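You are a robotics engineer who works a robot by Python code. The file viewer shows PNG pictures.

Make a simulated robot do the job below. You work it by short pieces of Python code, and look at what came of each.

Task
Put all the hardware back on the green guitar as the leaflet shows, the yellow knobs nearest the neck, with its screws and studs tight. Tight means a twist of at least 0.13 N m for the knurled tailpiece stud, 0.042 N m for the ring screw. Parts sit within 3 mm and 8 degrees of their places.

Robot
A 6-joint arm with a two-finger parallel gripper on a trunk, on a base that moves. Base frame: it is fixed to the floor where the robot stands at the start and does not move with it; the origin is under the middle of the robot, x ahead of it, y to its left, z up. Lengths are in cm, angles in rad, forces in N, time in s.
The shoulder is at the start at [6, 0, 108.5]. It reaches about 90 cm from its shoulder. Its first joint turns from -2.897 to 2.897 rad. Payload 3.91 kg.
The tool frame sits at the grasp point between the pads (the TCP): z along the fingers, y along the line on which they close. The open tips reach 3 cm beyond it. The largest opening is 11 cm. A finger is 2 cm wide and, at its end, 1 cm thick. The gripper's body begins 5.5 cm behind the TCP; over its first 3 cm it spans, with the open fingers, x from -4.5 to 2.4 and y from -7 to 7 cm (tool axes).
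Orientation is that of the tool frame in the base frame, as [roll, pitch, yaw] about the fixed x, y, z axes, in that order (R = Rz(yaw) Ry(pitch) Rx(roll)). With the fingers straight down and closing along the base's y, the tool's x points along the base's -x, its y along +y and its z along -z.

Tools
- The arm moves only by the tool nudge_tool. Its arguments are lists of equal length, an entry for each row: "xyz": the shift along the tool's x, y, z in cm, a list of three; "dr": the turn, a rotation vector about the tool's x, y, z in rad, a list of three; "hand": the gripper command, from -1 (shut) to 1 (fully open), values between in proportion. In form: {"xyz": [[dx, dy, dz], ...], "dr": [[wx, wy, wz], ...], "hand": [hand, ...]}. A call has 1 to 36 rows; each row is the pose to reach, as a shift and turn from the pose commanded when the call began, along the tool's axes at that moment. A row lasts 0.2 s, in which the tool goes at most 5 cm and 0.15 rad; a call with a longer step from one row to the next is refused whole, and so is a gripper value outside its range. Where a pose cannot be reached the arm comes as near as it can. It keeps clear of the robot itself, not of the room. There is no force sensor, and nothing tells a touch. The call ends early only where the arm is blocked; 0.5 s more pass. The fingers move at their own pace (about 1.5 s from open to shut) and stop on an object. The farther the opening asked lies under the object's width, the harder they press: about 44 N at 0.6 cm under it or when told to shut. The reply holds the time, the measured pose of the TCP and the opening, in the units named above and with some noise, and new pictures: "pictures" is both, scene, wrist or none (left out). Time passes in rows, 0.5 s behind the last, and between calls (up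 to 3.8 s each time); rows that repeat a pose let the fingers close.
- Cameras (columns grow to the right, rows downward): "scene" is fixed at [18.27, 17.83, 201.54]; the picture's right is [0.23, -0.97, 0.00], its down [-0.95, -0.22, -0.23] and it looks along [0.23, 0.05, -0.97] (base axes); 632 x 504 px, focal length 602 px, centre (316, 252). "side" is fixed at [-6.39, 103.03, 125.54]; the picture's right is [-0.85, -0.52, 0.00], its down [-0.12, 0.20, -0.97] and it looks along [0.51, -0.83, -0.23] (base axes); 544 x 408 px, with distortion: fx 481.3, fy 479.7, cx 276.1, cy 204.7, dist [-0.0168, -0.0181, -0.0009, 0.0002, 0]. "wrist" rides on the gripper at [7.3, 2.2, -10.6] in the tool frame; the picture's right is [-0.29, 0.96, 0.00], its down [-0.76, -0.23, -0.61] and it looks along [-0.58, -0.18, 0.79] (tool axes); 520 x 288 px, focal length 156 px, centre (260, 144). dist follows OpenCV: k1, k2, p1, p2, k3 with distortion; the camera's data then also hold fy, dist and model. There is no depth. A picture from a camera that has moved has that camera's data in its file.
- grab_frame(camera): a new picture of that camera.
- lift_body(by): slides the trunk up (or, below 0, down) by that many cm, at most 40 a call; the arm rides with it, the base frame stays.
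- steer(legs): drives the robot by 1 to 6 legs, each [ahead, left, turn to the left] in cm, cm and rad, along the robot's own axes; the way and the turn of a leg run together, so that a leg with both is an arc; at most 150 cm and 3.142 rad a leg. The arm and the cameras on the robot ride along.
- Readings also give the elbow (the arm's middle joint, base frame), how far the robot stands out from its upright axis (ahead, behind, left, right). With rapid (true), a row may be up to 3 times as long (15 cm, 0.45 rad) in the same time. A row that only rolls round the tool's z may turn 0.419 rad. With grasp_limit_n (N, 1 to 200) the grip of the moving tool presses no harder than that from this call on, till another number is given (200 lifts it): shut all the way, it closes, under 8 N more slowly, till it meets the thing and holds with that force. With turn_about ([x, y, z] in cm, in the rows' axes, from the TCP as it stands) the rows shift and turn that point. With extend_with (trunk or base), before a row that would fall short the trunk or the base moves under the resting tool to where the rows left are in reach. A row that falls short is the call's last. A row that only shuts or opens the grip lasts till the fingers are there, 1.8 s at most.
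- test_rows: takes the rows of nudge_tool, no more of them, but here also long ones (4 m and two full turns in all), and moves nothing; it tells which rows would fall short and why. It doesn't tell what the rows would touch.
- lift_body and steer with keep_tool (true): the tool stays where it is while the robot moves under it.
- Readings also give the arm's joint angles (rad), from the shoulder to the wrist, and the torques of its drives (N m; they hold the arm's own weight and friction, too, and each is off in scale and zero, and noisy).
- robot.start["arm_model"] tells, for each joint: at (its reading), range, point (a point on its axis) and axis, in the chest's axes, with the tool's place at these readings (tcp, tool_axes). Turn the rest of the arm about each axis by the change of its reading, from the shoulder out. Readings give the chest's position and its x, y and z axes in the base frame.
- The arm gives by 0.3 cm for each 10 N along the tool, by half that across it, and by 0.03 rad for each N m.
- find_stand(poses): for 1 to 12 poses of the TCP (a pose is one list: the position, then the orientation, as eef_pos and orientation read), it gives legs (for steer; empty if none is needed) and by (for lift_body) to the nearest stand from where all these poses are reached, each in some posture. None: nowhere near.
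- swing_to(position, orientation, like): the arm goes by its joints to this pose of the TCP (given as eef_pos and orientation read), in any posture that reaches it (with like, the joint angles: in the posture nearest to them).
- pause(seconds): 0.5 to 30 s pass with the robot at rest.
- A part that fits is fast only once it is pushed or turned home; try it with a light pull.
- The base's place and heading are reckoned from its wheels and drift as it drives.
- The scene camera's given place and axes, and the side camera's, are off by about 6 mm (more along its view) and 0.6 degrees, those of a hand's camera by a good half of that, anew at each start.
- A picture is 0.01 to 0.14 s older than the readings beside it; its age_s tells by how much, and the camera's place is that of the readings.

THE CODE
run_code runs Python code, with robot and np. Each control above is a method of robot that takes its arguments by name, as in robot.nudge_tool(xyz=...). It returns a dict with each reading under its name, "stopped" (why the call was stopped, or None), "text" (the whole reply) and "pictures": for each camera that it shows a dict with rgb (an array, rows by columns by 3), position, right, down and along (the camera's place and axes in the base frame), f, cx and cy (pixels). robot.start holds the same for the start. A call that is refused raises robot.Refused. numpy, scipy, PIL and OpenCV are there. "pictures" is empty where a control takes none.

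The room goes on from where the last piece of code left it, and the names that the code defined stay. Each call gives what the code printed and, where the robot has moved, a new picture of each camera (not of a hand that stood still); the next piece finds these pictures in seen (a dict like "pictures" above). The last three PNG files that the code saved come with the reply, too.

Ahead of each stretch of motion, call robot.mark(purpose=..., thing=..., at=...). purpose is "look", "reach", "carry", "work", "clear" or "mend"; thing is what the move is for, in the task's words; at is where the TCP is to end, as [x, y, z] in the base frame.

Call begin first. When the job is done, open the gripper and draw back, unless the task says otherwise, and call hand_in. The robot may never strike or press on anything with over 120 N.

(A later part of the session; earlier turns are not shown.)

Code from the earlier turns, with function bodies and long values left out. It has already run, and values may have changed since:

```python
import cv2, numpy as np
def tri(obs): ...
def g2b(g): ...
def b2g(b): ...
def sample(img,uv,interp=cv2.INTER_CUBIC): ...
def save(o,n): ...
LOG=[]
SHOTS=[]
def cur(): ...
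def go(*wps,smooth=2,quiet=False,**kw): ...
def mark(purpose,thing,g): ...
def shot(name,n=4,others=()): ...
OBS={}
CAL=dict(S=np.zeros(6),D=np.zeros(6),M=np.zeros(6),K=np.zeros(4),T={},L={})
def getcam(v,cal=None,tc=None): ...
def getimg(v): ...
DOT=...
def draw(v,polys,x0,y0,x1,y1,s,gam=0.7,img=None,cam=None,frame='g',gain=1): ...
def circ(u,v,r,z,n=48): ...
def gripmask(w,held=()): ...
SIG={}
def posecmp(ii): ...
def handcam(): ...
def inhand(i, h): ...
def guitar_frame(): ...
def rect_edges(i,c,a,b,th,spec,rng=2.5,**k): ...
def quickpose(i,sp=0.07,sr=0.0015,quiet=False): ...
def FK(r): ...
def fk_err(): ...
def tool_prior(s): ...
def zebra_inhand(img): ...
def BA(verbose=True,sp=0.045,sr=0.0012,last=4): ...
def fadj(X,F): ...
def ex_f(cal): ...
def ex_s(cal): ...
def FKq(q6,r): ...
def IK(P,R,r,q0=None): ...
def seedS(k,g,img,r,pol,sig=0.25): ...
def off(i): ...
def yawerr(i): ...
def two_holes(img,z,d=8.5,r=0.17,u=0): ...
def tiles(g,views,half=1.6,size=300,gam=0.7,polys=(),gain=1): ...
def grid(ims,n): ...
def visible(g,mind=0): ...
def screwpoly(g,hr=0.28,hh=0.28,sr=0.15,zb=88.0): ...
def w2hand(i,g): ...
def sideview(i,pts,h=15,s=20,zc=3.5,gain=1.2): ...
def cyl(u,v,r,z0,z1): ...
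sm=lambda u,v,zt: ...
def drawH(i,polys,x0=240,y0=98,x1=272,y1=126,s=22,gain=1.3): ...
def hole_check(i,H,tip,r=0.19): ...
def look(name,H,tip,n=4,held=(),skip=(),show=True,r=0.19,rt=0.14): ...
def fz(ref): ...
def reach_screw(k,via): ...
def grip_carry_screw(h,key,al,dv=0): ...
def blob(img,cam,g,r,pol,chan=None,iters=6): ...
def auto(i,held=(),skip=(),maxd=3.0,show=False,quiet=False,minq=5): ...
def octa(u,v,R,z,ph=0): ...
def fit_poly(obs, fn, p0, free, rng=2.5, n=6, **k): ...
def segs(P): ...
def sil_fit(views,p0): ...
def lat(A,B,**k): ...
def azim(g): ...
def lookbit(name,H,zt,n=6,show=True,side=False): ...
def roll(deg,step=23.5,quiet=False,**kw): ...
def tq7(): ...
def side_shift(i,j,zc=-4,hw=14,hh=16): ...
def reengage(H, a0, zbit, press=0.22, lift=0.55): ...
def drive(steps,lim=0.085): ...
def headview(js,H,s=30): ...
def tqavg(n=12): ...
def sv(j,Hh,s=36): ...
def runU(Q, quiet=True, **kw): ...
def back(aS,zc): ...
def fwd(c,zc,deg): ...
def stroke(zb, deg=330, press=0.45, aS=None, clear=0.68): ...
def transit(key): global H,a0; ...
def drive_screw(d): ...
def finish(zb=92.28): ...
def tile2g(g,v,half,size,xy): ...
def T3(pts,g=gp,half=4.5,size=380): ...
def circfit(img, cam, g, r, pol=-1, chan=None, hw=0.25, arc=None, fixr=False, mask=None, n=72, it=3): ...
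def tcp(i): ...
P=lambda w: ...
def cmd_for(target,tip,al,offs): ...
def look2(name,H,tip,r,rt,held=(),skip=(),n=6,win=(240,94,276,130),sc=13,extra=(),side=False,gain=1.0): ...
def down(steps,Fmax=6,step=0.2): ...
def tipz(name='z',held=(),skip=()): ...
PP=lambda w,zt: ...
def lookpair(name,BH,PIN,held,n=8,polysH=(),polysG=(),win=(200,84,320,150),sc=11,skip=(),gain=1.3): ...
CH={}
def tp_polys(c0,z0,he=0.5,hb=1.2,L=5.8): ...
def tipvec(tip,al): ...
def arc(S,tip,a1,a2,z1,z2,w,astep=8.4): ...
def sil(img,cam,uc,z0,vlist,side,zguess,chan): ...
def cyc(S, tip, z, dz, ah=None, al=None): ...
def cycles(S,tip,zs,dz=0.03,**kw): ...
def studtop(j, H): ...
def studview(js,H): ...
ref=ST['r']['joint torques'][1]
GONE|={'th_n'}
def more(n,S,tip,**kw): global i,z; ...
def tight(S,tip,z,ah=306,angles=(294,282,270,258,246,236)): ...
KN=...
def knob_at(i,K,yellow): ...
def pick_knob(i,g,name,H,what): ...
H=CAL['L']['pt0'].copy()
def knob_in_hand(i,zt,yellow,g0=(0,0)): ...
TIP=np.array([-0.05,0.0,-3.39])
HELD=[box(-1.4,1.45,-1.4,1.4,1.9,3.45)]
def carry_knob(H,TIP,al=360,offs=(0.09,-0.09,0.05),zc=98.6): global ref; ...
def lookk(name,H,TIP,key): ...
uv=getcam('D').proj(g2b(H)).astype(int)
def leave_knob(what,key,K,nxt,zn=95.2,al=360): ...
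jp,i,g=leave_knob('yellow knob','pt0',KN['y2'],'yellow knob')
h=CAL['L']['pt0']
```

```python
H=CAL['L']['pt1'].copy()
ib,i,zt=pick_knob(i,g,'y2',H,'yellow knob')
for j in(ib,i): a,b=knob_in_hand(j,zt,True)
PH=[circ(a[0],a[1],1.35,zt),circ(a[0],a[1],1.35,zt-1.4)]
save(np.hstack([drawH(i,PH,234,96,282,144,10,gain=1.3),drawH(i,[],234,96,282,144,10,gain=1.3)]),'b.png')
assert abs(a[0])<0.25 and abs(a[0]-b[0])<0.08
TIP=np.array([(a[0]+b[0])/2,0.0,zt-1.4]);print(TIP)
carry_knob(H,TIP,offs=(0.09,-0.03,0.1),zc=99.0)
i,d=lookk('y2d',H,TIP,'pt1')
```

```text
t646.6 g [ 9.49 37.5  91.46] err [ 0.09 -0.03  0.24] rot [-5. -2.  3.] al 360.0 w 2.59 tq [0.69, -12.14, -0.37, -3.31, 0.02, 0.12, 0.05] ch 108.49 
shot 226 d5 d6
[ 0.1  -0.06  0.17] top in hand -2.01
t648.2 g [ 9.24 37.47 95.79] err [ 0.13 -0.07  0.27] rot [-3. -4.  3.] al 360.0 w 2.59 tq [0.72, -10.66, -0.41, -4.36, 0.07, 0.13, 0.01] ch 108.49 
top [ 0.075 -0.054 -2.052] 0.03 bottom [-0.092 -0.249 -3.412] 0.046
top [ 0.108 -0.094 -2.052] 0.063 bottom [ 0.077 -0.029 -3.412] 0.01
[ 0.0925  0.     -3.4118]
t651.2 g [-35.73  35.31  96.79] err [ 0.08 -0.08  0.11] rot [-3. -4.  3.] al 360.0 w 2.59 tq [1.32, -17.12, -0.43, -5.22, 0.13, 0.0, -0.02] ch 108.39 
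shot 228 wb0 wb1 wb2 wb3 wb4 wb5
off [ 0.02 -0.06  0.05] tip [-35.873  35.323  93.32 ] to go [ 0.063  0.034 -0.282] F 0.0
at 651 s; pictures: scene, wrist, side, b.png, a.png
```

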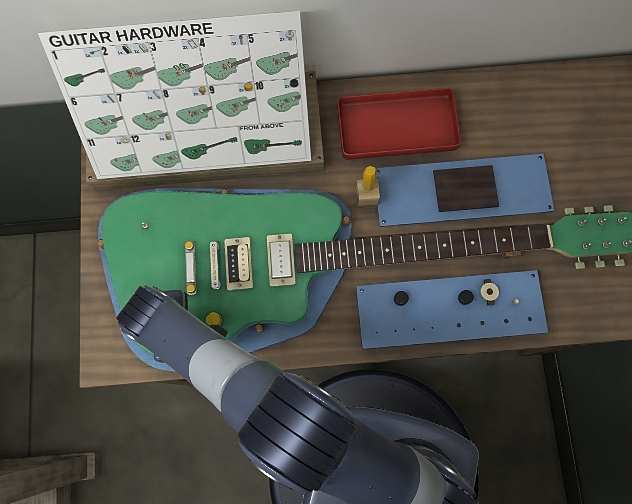

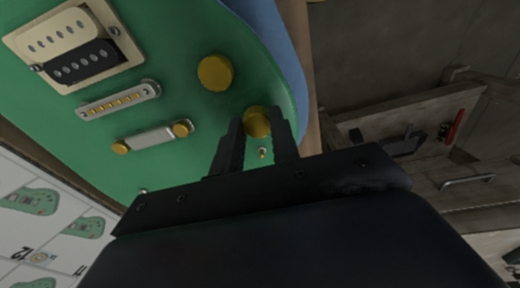

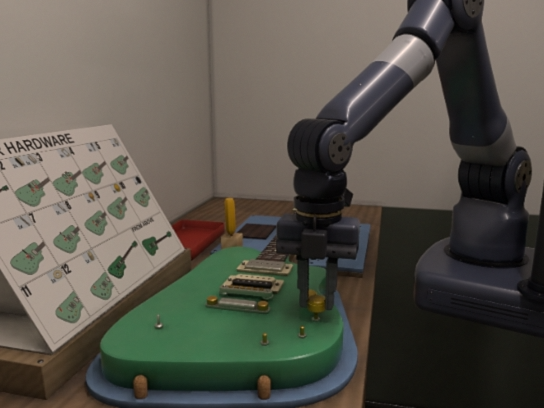

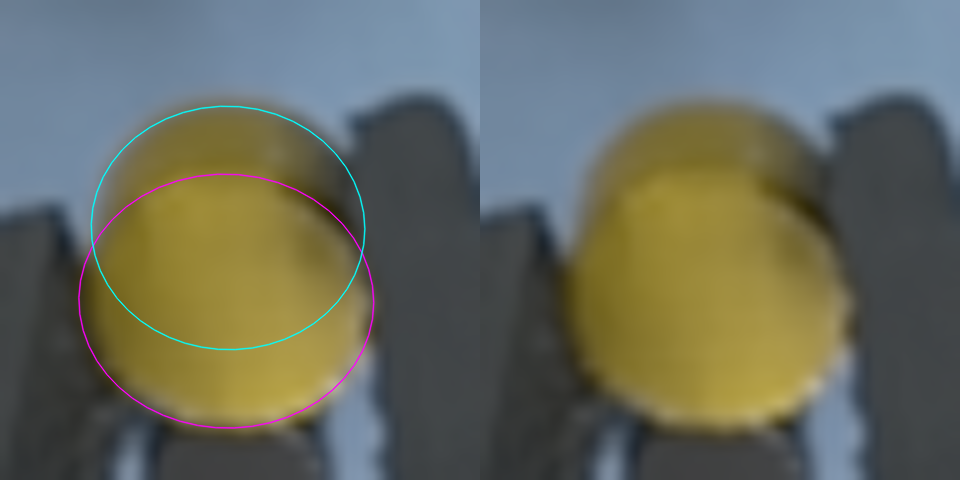

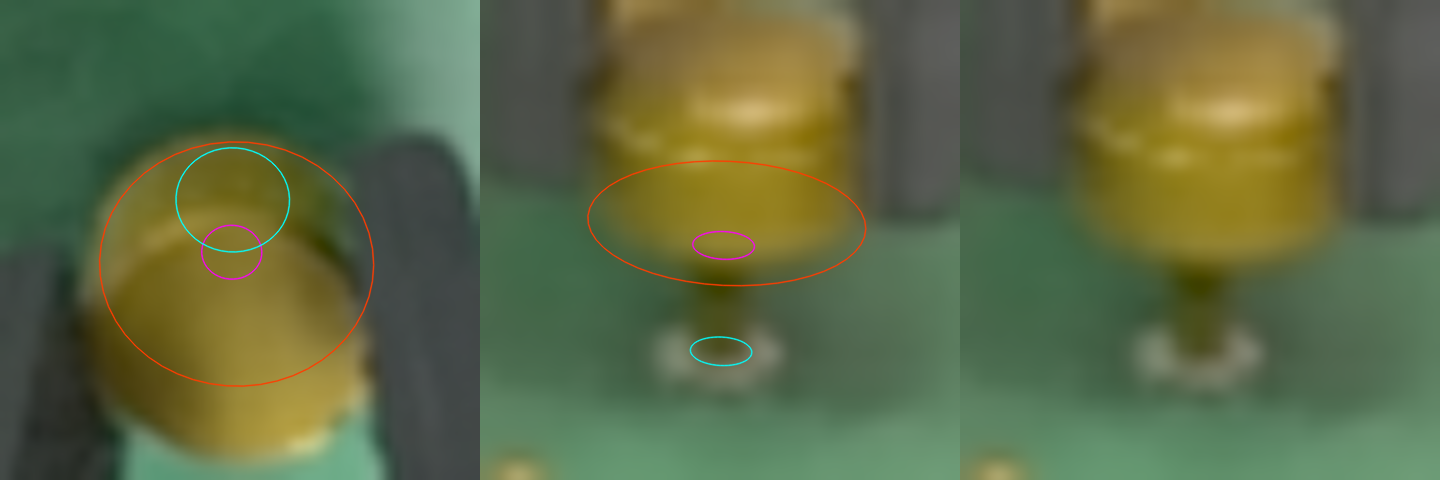

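```python
def side_align(j,H,zk,yellow=True):
    # lateral offset (cm, + = picture right) of the knob's middle from the shaft, in the side camera
    c=getcam('D');im=SHOTS[j]['side'];e=H[:2]-b2g(c.C)[:2];e/=np.linalg.norm(e);n=np.array([e[1],-e[0]]);t=np.linspace(-2,2,201)
    def prof(zs,ch): return np.mean([np.ravel(sample((im@np.array(ch,np.float32)).astype(np.float32),c.proj(g2b(np.c_[H[:2]+t[:,None]*n,np.full(201,z)]))[None])) for z in zs],0)
    p=prof(np.linspace(zk-0.15,zk+0.15,5),[0.8,0.2,-1] if yellow else [0,-1,0]);lo=np.median(np.r_[p[:15],p[-15:]]);w=np.clip((p-lo)/(np.median(p[70:130])-lo),0.25,0.65)-0.25
    q=prof(np.linspace(91.75,91.9,4),[1,-0.5,0]);q=np.clip(q-np.median(np.r_[q[40:55],q[-55:-40]])-3,0,None)*(abs(t)<0.95);q=np.minimum(q,0.6*q.max())
    return round((w*t).sum()/w.sum(),3),round((q*t).sum()/q.sum(),3)
print(side_align(217,CAL['L']['pt0'],93.45),side_align(218,CAL['L']['pt0'],93.2),side_align(i,H,93.45))
go(dict(d=(0.04,0.035,-0.22)),smooth=1)
i,d=lookk('y2e',H,TIP,'pt1');print(side_align(i,H,93.25))
```

```text
(np.float64(-0.152), np.float64(-0.051)) (np.float64(-0.079), np.float64(-0.054)) (np.float64(0.08), np.float64(0.003))
t651.9 g [-35.65  35.19  96.56] err [ 0.12 -0.23  0.1 ] rot [-3. -4.  3.] al 360.0 w 2.59 tq [1.32, -16.3, -0.43, -5.44, 0.1, -0.05, -0.03] ch 108.39 
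shot 229 wb0 wb1 wb2 wb3 wb4 wb5
off [-0.   -0.12  0.09] tip [-35.851  35.29   93.133] to go [ 0.041  0.066 -0.095] F 1.7
(np.float64(0.116), np.float64(-0.002))
at 652 s; pictures: scene, wrist, side, a.png
```

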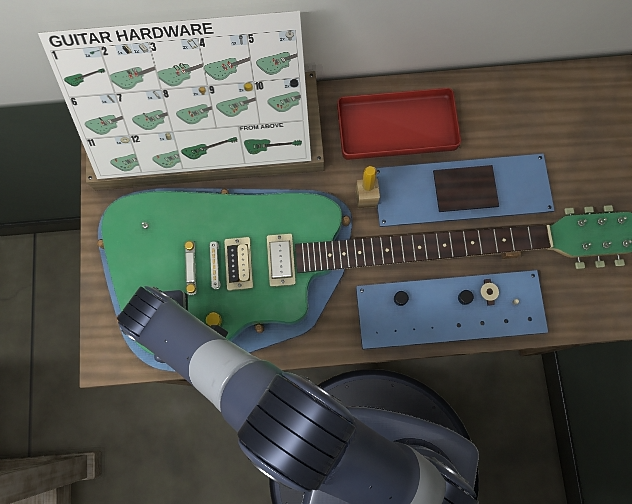

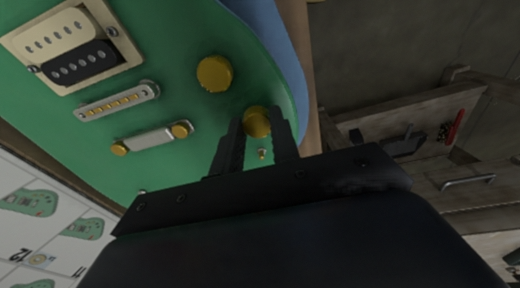

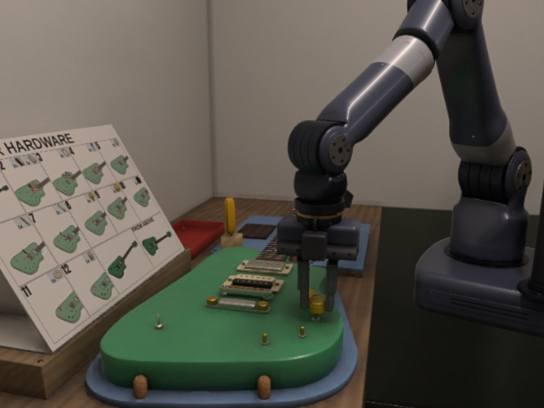

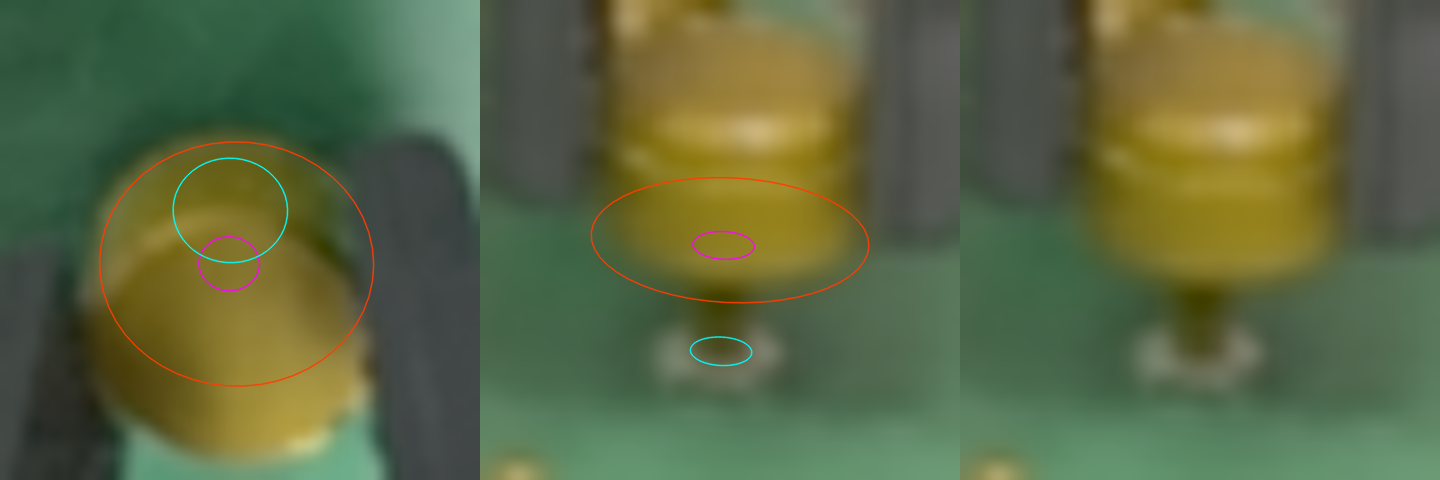

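```python
go(dict(d=(0.025,0.075,0)),smooth=1)
i,d=lookk('y2f',H,TIP,'pt1');a,b=side_align(i,H,93.25);print(a,b)
def seat_knob(H,TIP,key,c=(0,0)):
    go(dict(d=(c[0],c[1],-0.1)),dict(d=(0,0,-0.36),step=0.18),smooth=1,quiet=True);ok=fz(ref)<4;print('F %.1f'%fz(ref),(LOG[-1]['er']*1000).round(0))
    if ok: ok=down([0.55],Fmax=5,step=0.28)
    if ok: ok=down([0.6],Fmax=9,step=0.2)
    if ok: ok=down([0.3],Fmax=9,step=0.15)
    return lookk('ks',H,TIP,key)
if abs(a-b)<0.055 and abs(d[0])<0.06: i,d=seat_knob(H,TIP,'pt1')
```

```text
t652.6 g [-35.58  35.19  96.59] err [ 0.16 -0.31  0.13] rot [-3. -4.  3.] al 360.0 w 2.59 tq [1.01, -16.45, -0.32, -5.77, 0.04, 0.12, 0.02] ch 108.39 
shot 230 wb0 wb1 wb2 wb3 wb4 wb5
off [ 0.1  -0.16  0.1 ] tip [-35.723  35.325  93.149] to go [-0.087  0.032 -0.111] F 1.4
0.092 -0.009
at 653 s; pictures: scene, wrist, side, a.png
```

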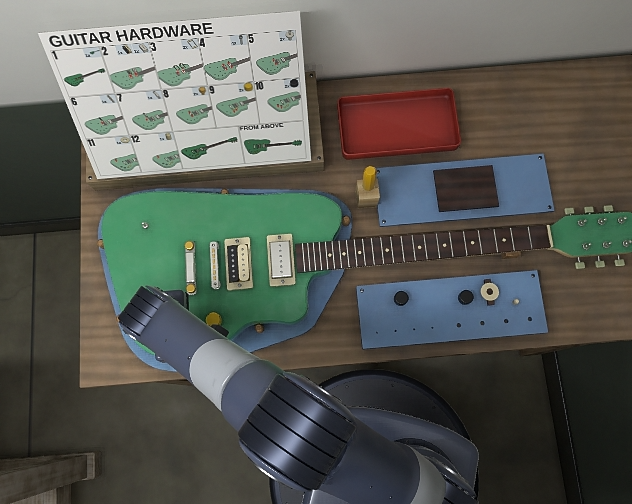

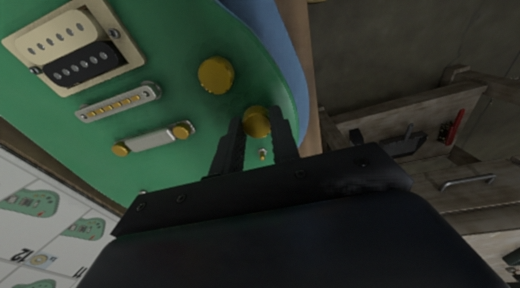

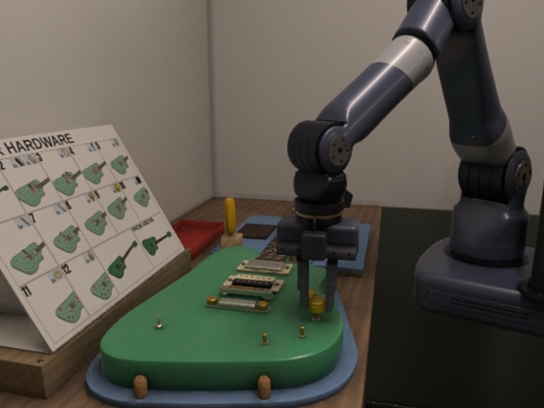

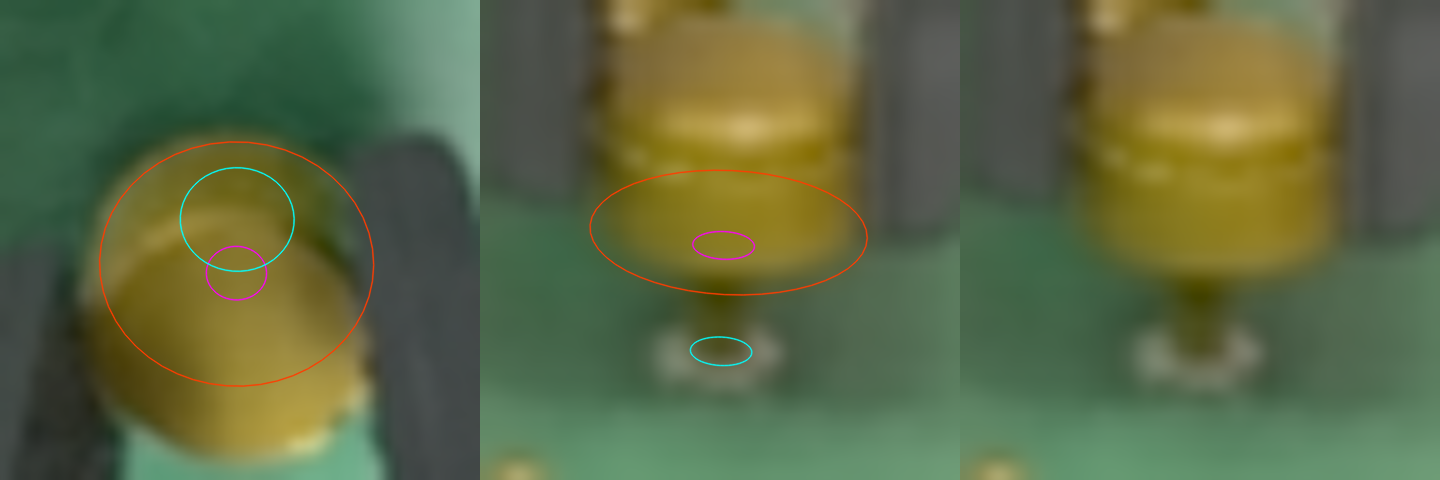

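```python
KT={'ky0':np.r_[CAL['L']['pt0'][:2],93.38]}
def extra(i,force=()):
    c=getcam(i)
    for k,g in KT.items():
        if i not in dict(visible(g)): continue
        yl=k[1]=='y'
        gg,r=circfit(getimg(i),c,g,1.35,chan=[1,-0.3,-0.7] if yl else [0,1,0],pol=-1 if yl else 1)
        CAL['L'][k]=g;OBS[(i,k)]=(c.proj(g2b(gg)),0.35);print('  ',k,(gg-g).round(3),round(r,2),round(circfit.sg,3))
    for k in force:
        g,pk=blob(getimg(i),c,CAL['L'][k],*DOT[k],chan=CH.get(k))
        if g is not None: OBS[(i,k)]=(c.proj(g2b(g)),0.3);print('  ',k,(g-CAL['L'][k]).round(3),round(pk))
for j in (228,229,230):
    extra(j,('pt2',));quickpose(j,sp=0.1,quiet=False);print(j,off(j).round(2),(H-inhand(j,TIP)).round(3))
save(np.hstack(tiles(CAL['L']['pt2'],[230],1.2,400,polys=[circ(*CAL['L']['pt2'][:2],0.3,93.03)],gain=1.3)+tiles(KT['ky0'],[230],2,400,polys=[circ(*KT['ky0'][:2],1.35,93.38)],gain=1.3)),'a.png')
```

```text
ky0 [0.034 0.02  0.   ] 1.4 0.04
   pt2 [ 0.031 -0.01   0.   ] 73
quickpose [-0.0064  0.0351  0.0303 -0.      0.0001 -0.0008] res/sig [-0.3, 0.3, -0.3, -0.0, -0.0, -0.2, 0.5, -0.2, 0.5, -0.0, -0.4, -0.2, 0.6, 0.6, -0.4, 0.1]
228 [ 0.   -0.07  0.07] [ 0.076  0.047 -0.304]
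   ky0 [0.037 0.022 0.   ] 1.4 0.053
   pt2 [ 0.003 -0.008  0.   ] 63
quickpose [ 0.0167  0.0634  0.0218 -0.0002 -0.0001 -0.0007] res/sig [-0.5, 0.4, -0.2, 0.3, -0.1, -0.1, 0.5, -0.1, 0.4, -0.1, -0.3, -0.6, 0.9, 0.7, -0.4, -0.3]
229 [-0.02 -0.13  0.1 ] [ 0.053  0.074 -0.107]
   ky0 [ 0.043 -0.02   0.   ] 1.43 0.093
   pt2 [ 0.009 -0.007  0.   ] 73
quickpose [ 0.072   0.0469  0.0424 -0.0002  0.0001 -0.001 ] res/sig [-0.2, 0.4, -0.3, 0.2, -0.1, 0.1, 0.5, -0.3, 0.1, -0.2, -0.2, -0.7, 0.0, 1.3, 0.1, -0.2]
230 [ 0.09 -0.15  0.11] [-0.075  0.025 -0.117]
at 653 s; pictures: a.png
```

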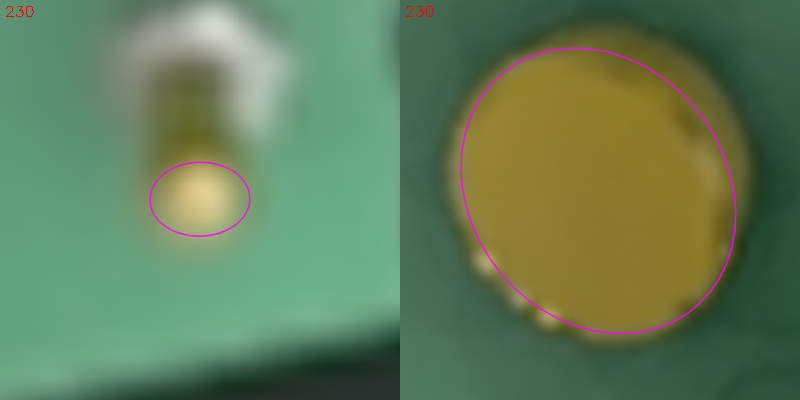

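```python
i,d=seat_knob(H,TIP,'pt1',(-0.04,0.03))
```

```text
F 1.2 [-3. -2.  3.]
cmd z 95.45 err [ 0.   -0.12  0.24] rot [-3. -0.  3.] F 2.0 w 2.59 tq7 0.02
cmd z 94.85 err [-0.02 -0.17  0.42] rot [-3. -2.  3.] F 8.2 w 2.59 tq7 0.05
cmd z 94.55 err [-0.01 -0.19  0.72] rot [-3. -0.  3.] F 15.7 w 2.59 tq7 -0.02
shot 231 wb0 wb1 wb2 wb3 wb4 wb5
off [-0.03 -0.13  0.78] tip [-35.904  35.392  91.919] to go [ 0.095 -0.035  1.119] F 15.7
at 656 s; pictures: scene, wrist, side, a.png
```

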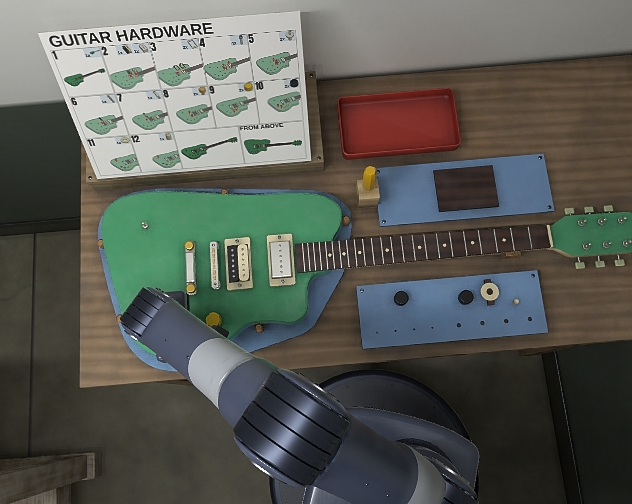

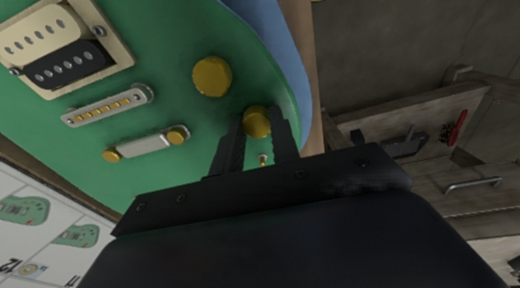

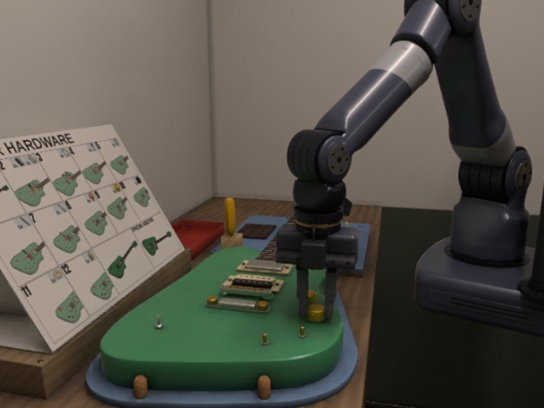

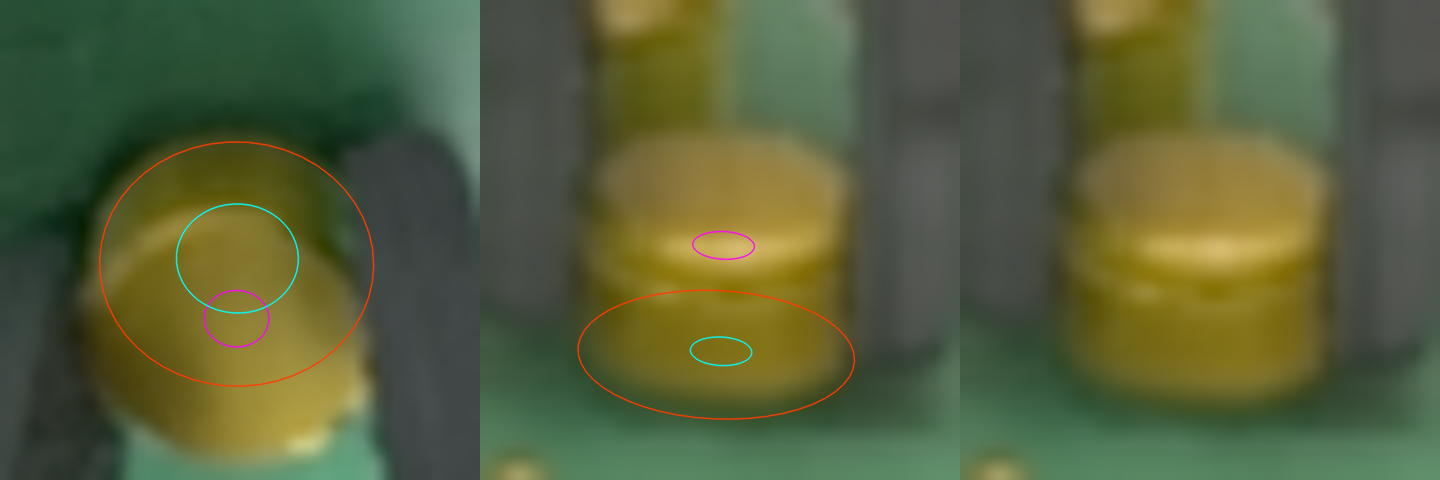

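```python
jp,i,g=leave_knob('yellow knob','pt1',KN['k1'],'black knob')
```

```text
t660.5 g [ 4.19 39.31 93.39] err [0.29 0.03 0.14] rot [-5. -2.  3.] al 360.0 w 3.89 tq [0.48, -12.45, -0.42, -3.45, -0.01, -0.01, 0.05] ch 108.44 
shot 233 d3 d4 d5
[ 3.9754 39.1575 89.28  ] 1.341637661301929 0.013162687427116106 tips [ 4.182 39.288 90.329] off [0.28 0.02 0.08]
at 661 s; pictures: scene, wrist, side, a.png
```

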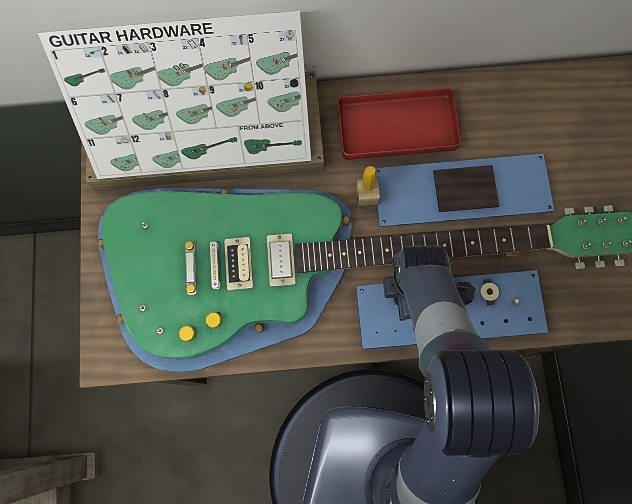

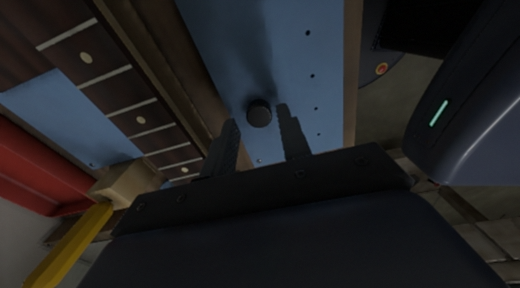

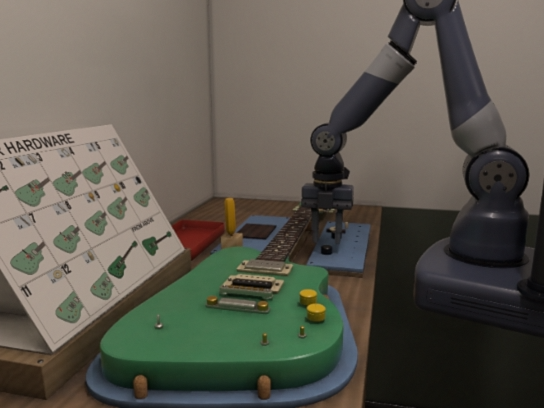

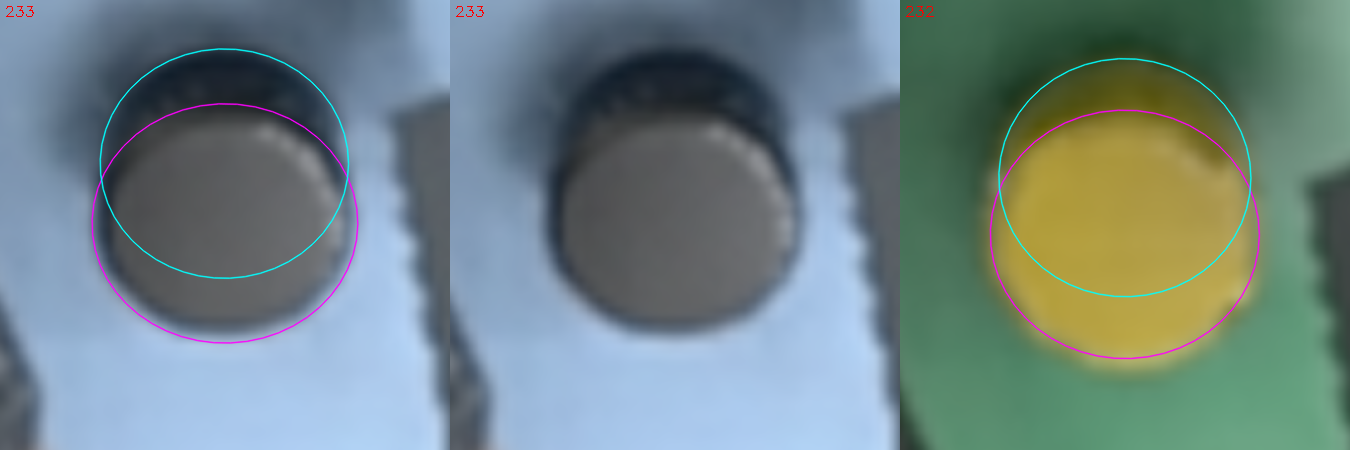

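```python
ik,gk=i,g
def addlm(k,g0,r,ch,views,pol=1,sig=0.3,minel=0.5):
    X=np.array(g0,float)
    for it in range(2):
        ob=[];vv=[]
        for v in views:
            c=getcam(v);XX=g2b(X);dist=np.linalg.norm(XX-c.C);uv=c.proj(XX);dep=(XX-c.C)@c.R[:,2]
            if dep<3 or (c.C[2]-XX[2])/dist<minel or dist>30: continue
            rp=2*r*c.f/dep+3
            if not(rp<uv[0]<520-rp and rp<uv[1]<288-rp): continue
            if cv2.distanceTransform(1-gripmask(SHOTS[v]['log']['r']['grip_width'],HELD if v>214 else ()),cv2.DIST_L2,3)[int(uv[1]),int(uv[0])]<0.7*rp: continue
            gg,pk=blob(getimg(v),c,X,r,pol,chan=ch)
            if gg is not None and pk>10 and np.linalg.norm(gg-X)<0.35: ob.append((c,c.proj(g2b(gg))));vv.append(v)
        Y,e=tri(ob);e=np.array(e);keep=np.hypot(*e.T)<0.9;ob=[o for o,a in zip(ob,keep) if a];Y,e=tri(ob);X=b2g(Y)
    print(k,len(ob),X.round(3),'rms %.2f'%np.sqrt((np.array(e)**2).sum(1).mean()),[v for v,a in zip(vv,keep) if a][-6:])
    CAL['L'][k]=X;DOT[k]=(r,pol);CH[k]=ch;SIG[k]=sig
V=[164,169,170,171,173,177,179,180,181,183,190,192,196,198,213]+list(range(217,225))+list(range(228,233))
for n in range(6): addlm('sa%d'%n,[-30.42,47.77+(n-2.5)*1.04,93.1],0.3,[1,0,-1],V)
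addlm('su_f',[-34.985,51.837,92.75],0.8,[1,-0.5,-0.5],[192,213]+list(range(217,225))+list(range(228,233)),sig=0.4,minel=0.45)
addlm('su_n',[-34.951,43.661,92.75],0.8,[1,-0.5,-0.5],[213]+list(range(217,225))+list(range(228,233)),sig=0.4)
```

```text
sa0 25 [-30.401  45.156  93.185] rms 0.15 [224, 228, 229, 230, 231, 232]
sa1 27 [-30.405  46.196  93.184] rms 0.15 [224, 228, 229, 230, 231, 232]
sa2 27 [-30.407  47.234  93.184] rms 0.17 [224, 228, 229, 230, 231, 232]
sa3 27 [-30.409  48.268  93.186] rms 0.18 [224, 228, 229, 230, 231, 232]
sa4 27 [-30.413  49.306  93.183] rms 0.17 [224, 228, 229, 230, 231, 232]
sa5 24 [-30.419  50.353  93.173] rms 0.21 [224, 228, 229, 230, 231, 232]
su_f 8 [-34.993  51.874  92.874] rms 0.11 [224, 228, 229, 230, 231, 232]
su_n 5 [-34.9    43.5    93.089] rms 0.15 [228, 229, 230, 231, 232]
at 661 s; pictures: none, as the robot has not moved
```

```python
CAL['L']['su_n']=np.array([-34.99,43.66,92.88]);KT['ky1']=np.r_[CAL['L']['pt1'][:2],93.38]
H=CAL['L']['pt2'].copy()
ib,i,zt=pick_knob(ik,gk,'k1',H,'black knob')
for j in(ib,i): a,b=knob_in_hand(j,zt,False)
PH=[circ(a[0],a[1],1.35,zt),circ(a[0],a[1],1.35,zt-1.4)]
save(np.hstack([drawH(i,PH,234,96,282,144,10,gain=2),drawH(i,[],234,96,282,144,10,gain=2)]),'b.png')
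```

```text
t662.3 g [ 4.   39.1  91.35] err [ 0.24 -0.09  0.13] rot [ 3. -6.  2.] al 360.0 w 2.59 tq [0.62, -12.43, -0.39, -2.96, 0.02, 0.04, 0.05] ch 108.44 
shot 234 d4 d5
[ 0.13 -0.07  0.15] top in hand -1.99
t664.1 g [ 3.59 39.18 95.8 ] err [ 0.14 -0.01  0.28] rot [ 3. -6.  2.] al 360.0 w 2.59 tq [1.28, -11.14, -0.36, -3.76, 0.1, -0.06, -0.02] ch 108.44 
top [ 0.021 -0.042 -2.087] 0.015 bottom [-0.114 -0.156 -3.387] 0.066
top [ 0.02  -0.032 -2.087] 0.011 bottom [ 0.014 -0.026 -3.387] 0.015
at 664 s; pictures: scene, wrist, side, b.png
```

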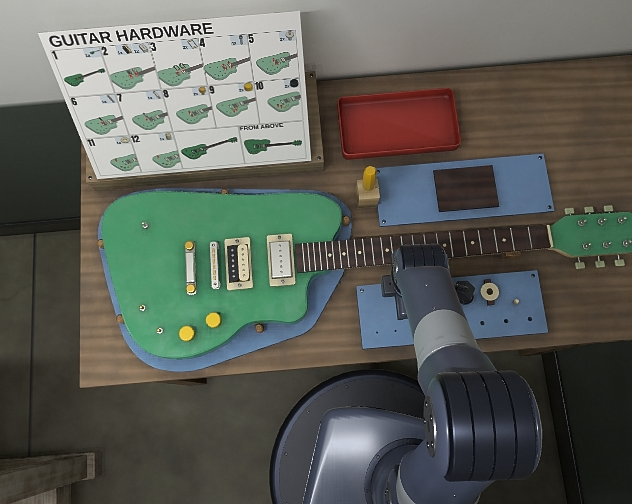

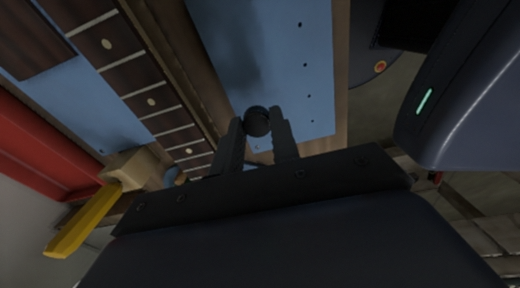

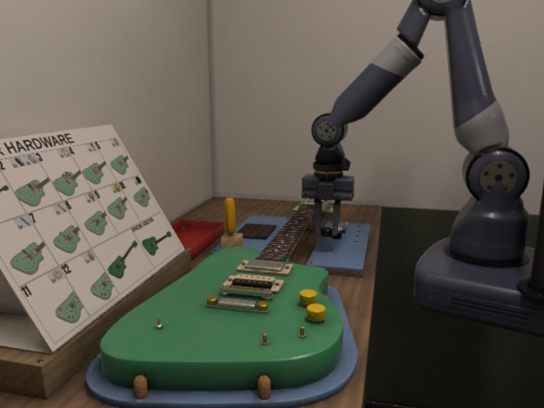

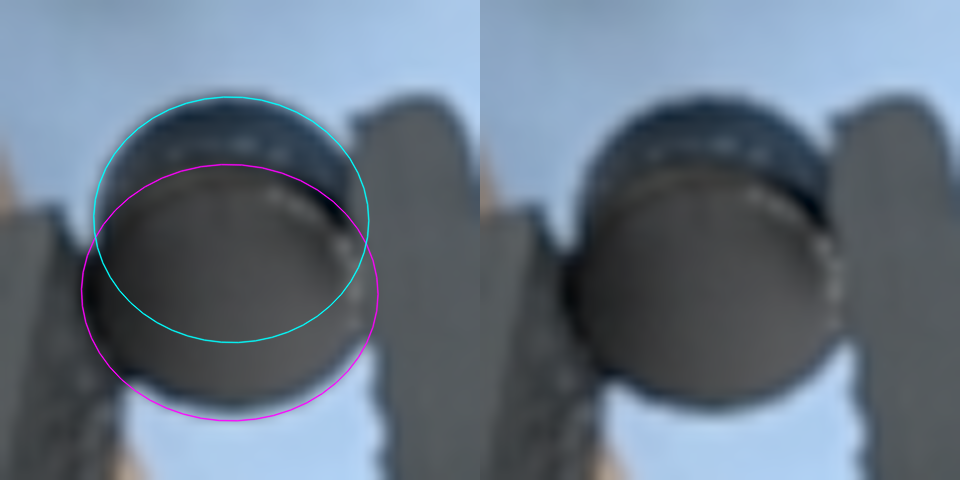

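```python
TIP=np.array([-0.01,-0.01,-3.39])
carry_knob(H,TIP,al=335,offs=(0.07,-0.09,0.1),zc=99.2)
i,d=lookk('k1d',H,TIP,'pt2');print(side_align(i,H,93.5,False))
```

```text
t667.2 g [-40.79  36.42  96.84] err [ 0.3  -0.08  0.19] rot [-1. -2.  2.] al 335.0 w 2.59 tq [1.43, -19.31, -0.47, -5.68, 0.13, -0.04, -0.03] ch 108.49 
shot 236 wb0 wb1 wb2 wb3 wb4 wb5 sa0 sa1 sa2 sa3 sa4 sa5 su_f
off [ 0.16 -0.02  0.1 ] tip [-40.914  36.481  93.367] to go [-0.095 -0.069 -0.334] F 0.0
(np.float64(-0.181), np.float64(-0.085))
at 667 s; pictures: scene, wrist, side, a.png
```

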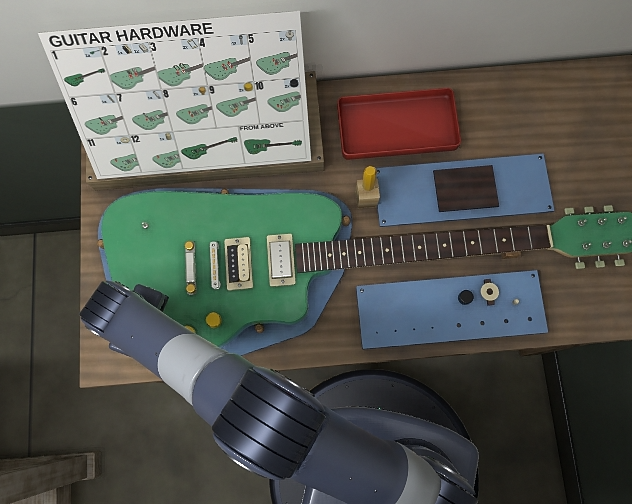

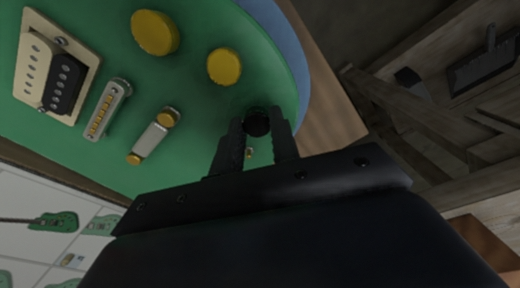

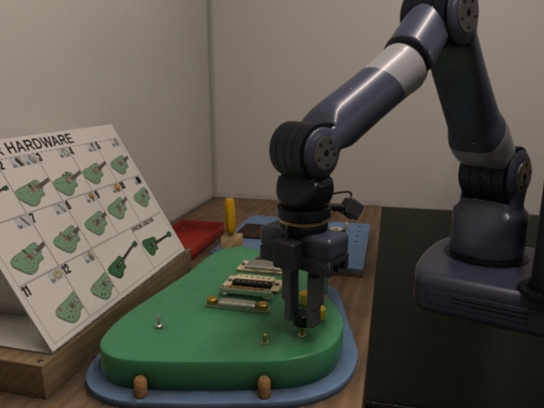

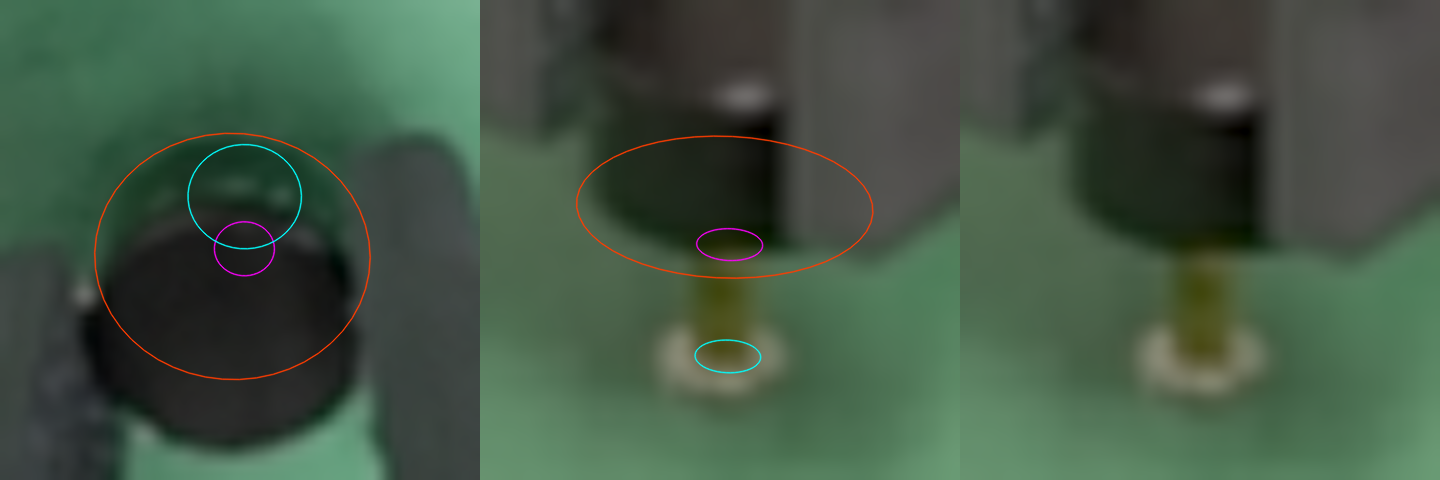

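```python
import inspect
mark('carry','black knob',[H[0],H[1],95.3])
go(dict(d=(-0.06,-0.045,-0.2)),smooth=1,quiet=True)
i,d=lookk('k1e',H,TIP,'pt2'); print(side_align(i,H,93.9,False))
```

```text
shot 237 wb0 wb1 wb2 wb3 wb4 wb5 sa0 sa1 sa2 sa3 sa4 sa5 su_f
off [ 0.08 -0.01  0.1 ] tip [-41.054  36.441  93.168] to go [ 0.044 -0.029 -0.134] F 1.5
(np.float64(-0.402), np.float64(-0.088))
at 668 s; pictures: scene, wrist, side, a.png
```

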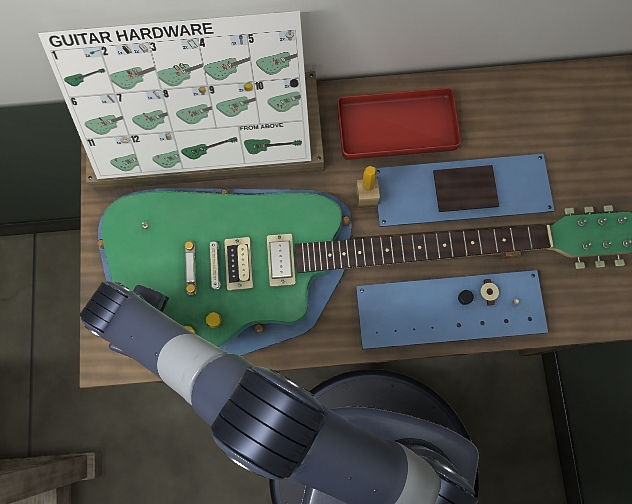

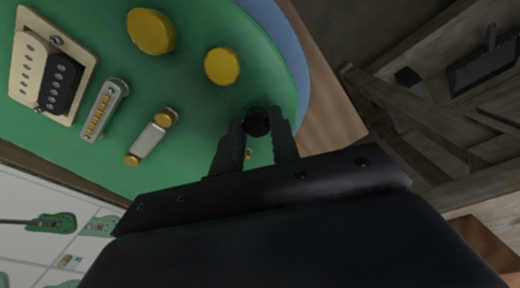

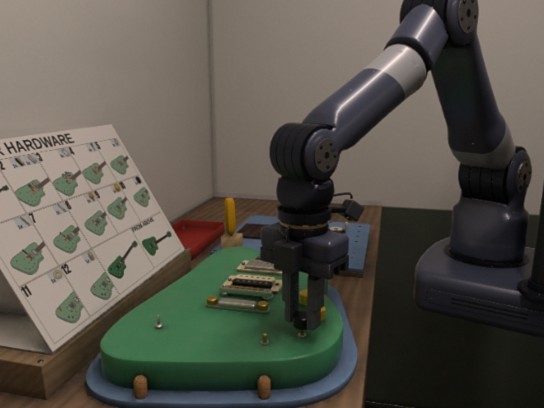

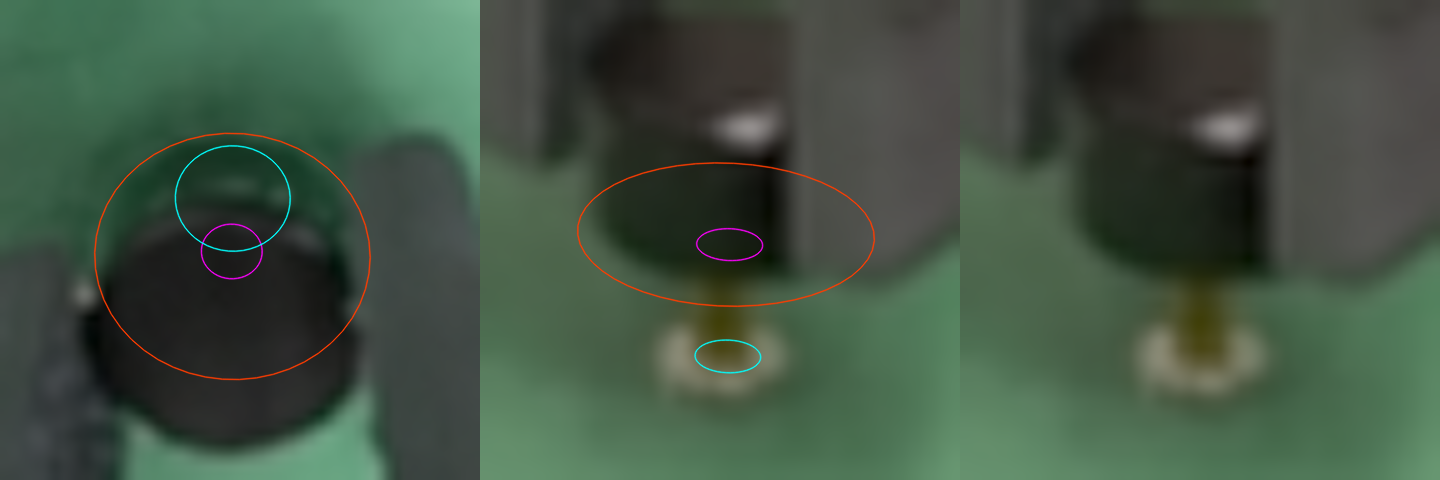

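```python
mark('work','black knob',[H[0],H[1],95.0])
i,d=seat_knob(H,TIP,'pt2',(0.025,0.0))
```

```text
F 1.3 [-1. -2.  2.]
cmd z 95.44 err [ 0.01 -0.04  0.21] rot [-1. -2.  2.] F 0.5 w 2.59 tq7 0.0
cmd z 94.84 err [ 0.05 -0.08  0.58] rot [ 1. -2.  2.] F 10.7 w 2.59 tq7 -0.01
shot 238 wb0 wb1 wb2 wb3 wb4 wb5 sa0 sa1 sa2 sa3 sa4 sa5 su_f
off [ 0.03 -0.02  0.49] tip [-41.073  36.446  91.941] to go [ 0.064 -0.034  1.092] F 10.7
at 670 s; pictures: scene, wrist, side, a.png
```

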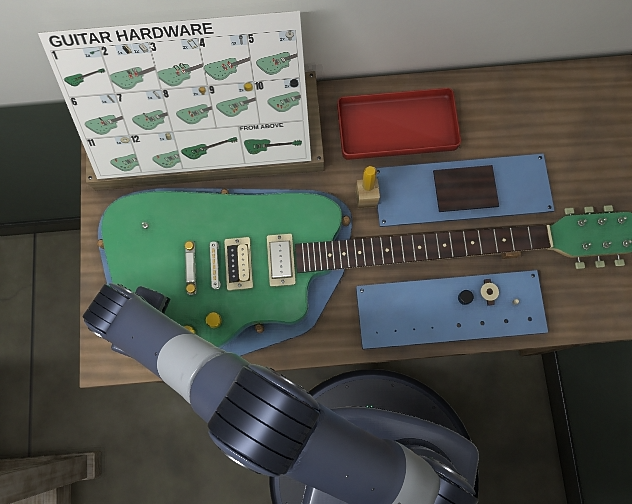

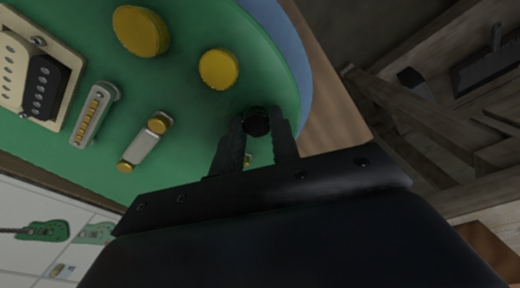

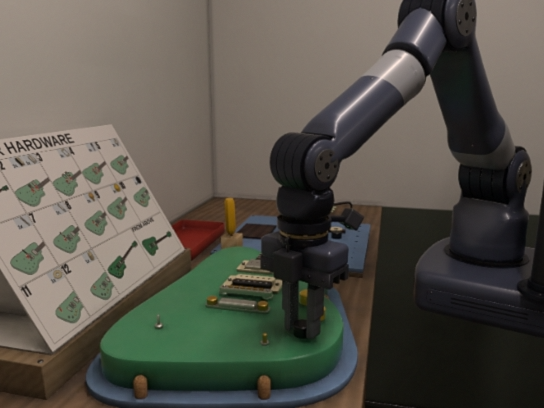

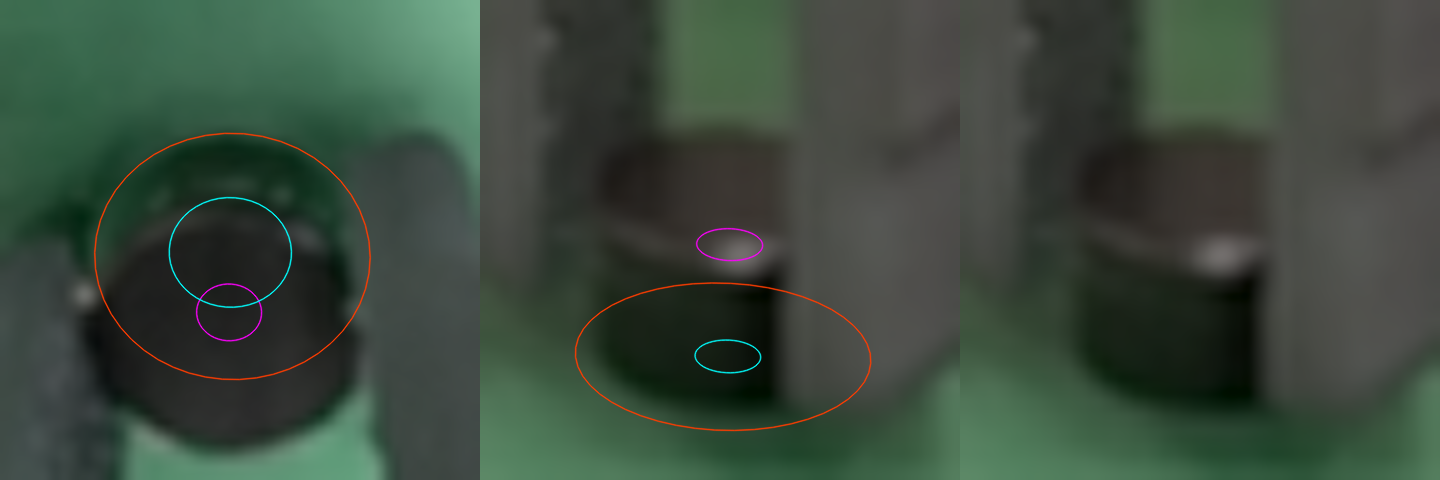

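```python
down([0.35],Fmax=30,step=0.18)
i,d=lookk('k1s',H,TIP,'pt2')
```

```text
cmd z 94.49 err [ 0.06 -0.08  0.93] rot [ 5.  1. -0.] F 15.5 w 2.59 tq7 0.05
shot 239 wb0 wb1 wb2 wb3 wb4 wb5 sa0 sa1 sa2 sa3 sa4 sa5 su_f
off [ 0.01 -0.03  0.88] tip [-41.107  36.434  91.982] to go [ 0.098 -0.023  1.051] F 15.5
at 671 s; pictures: scene, wrist, side, a.png
```

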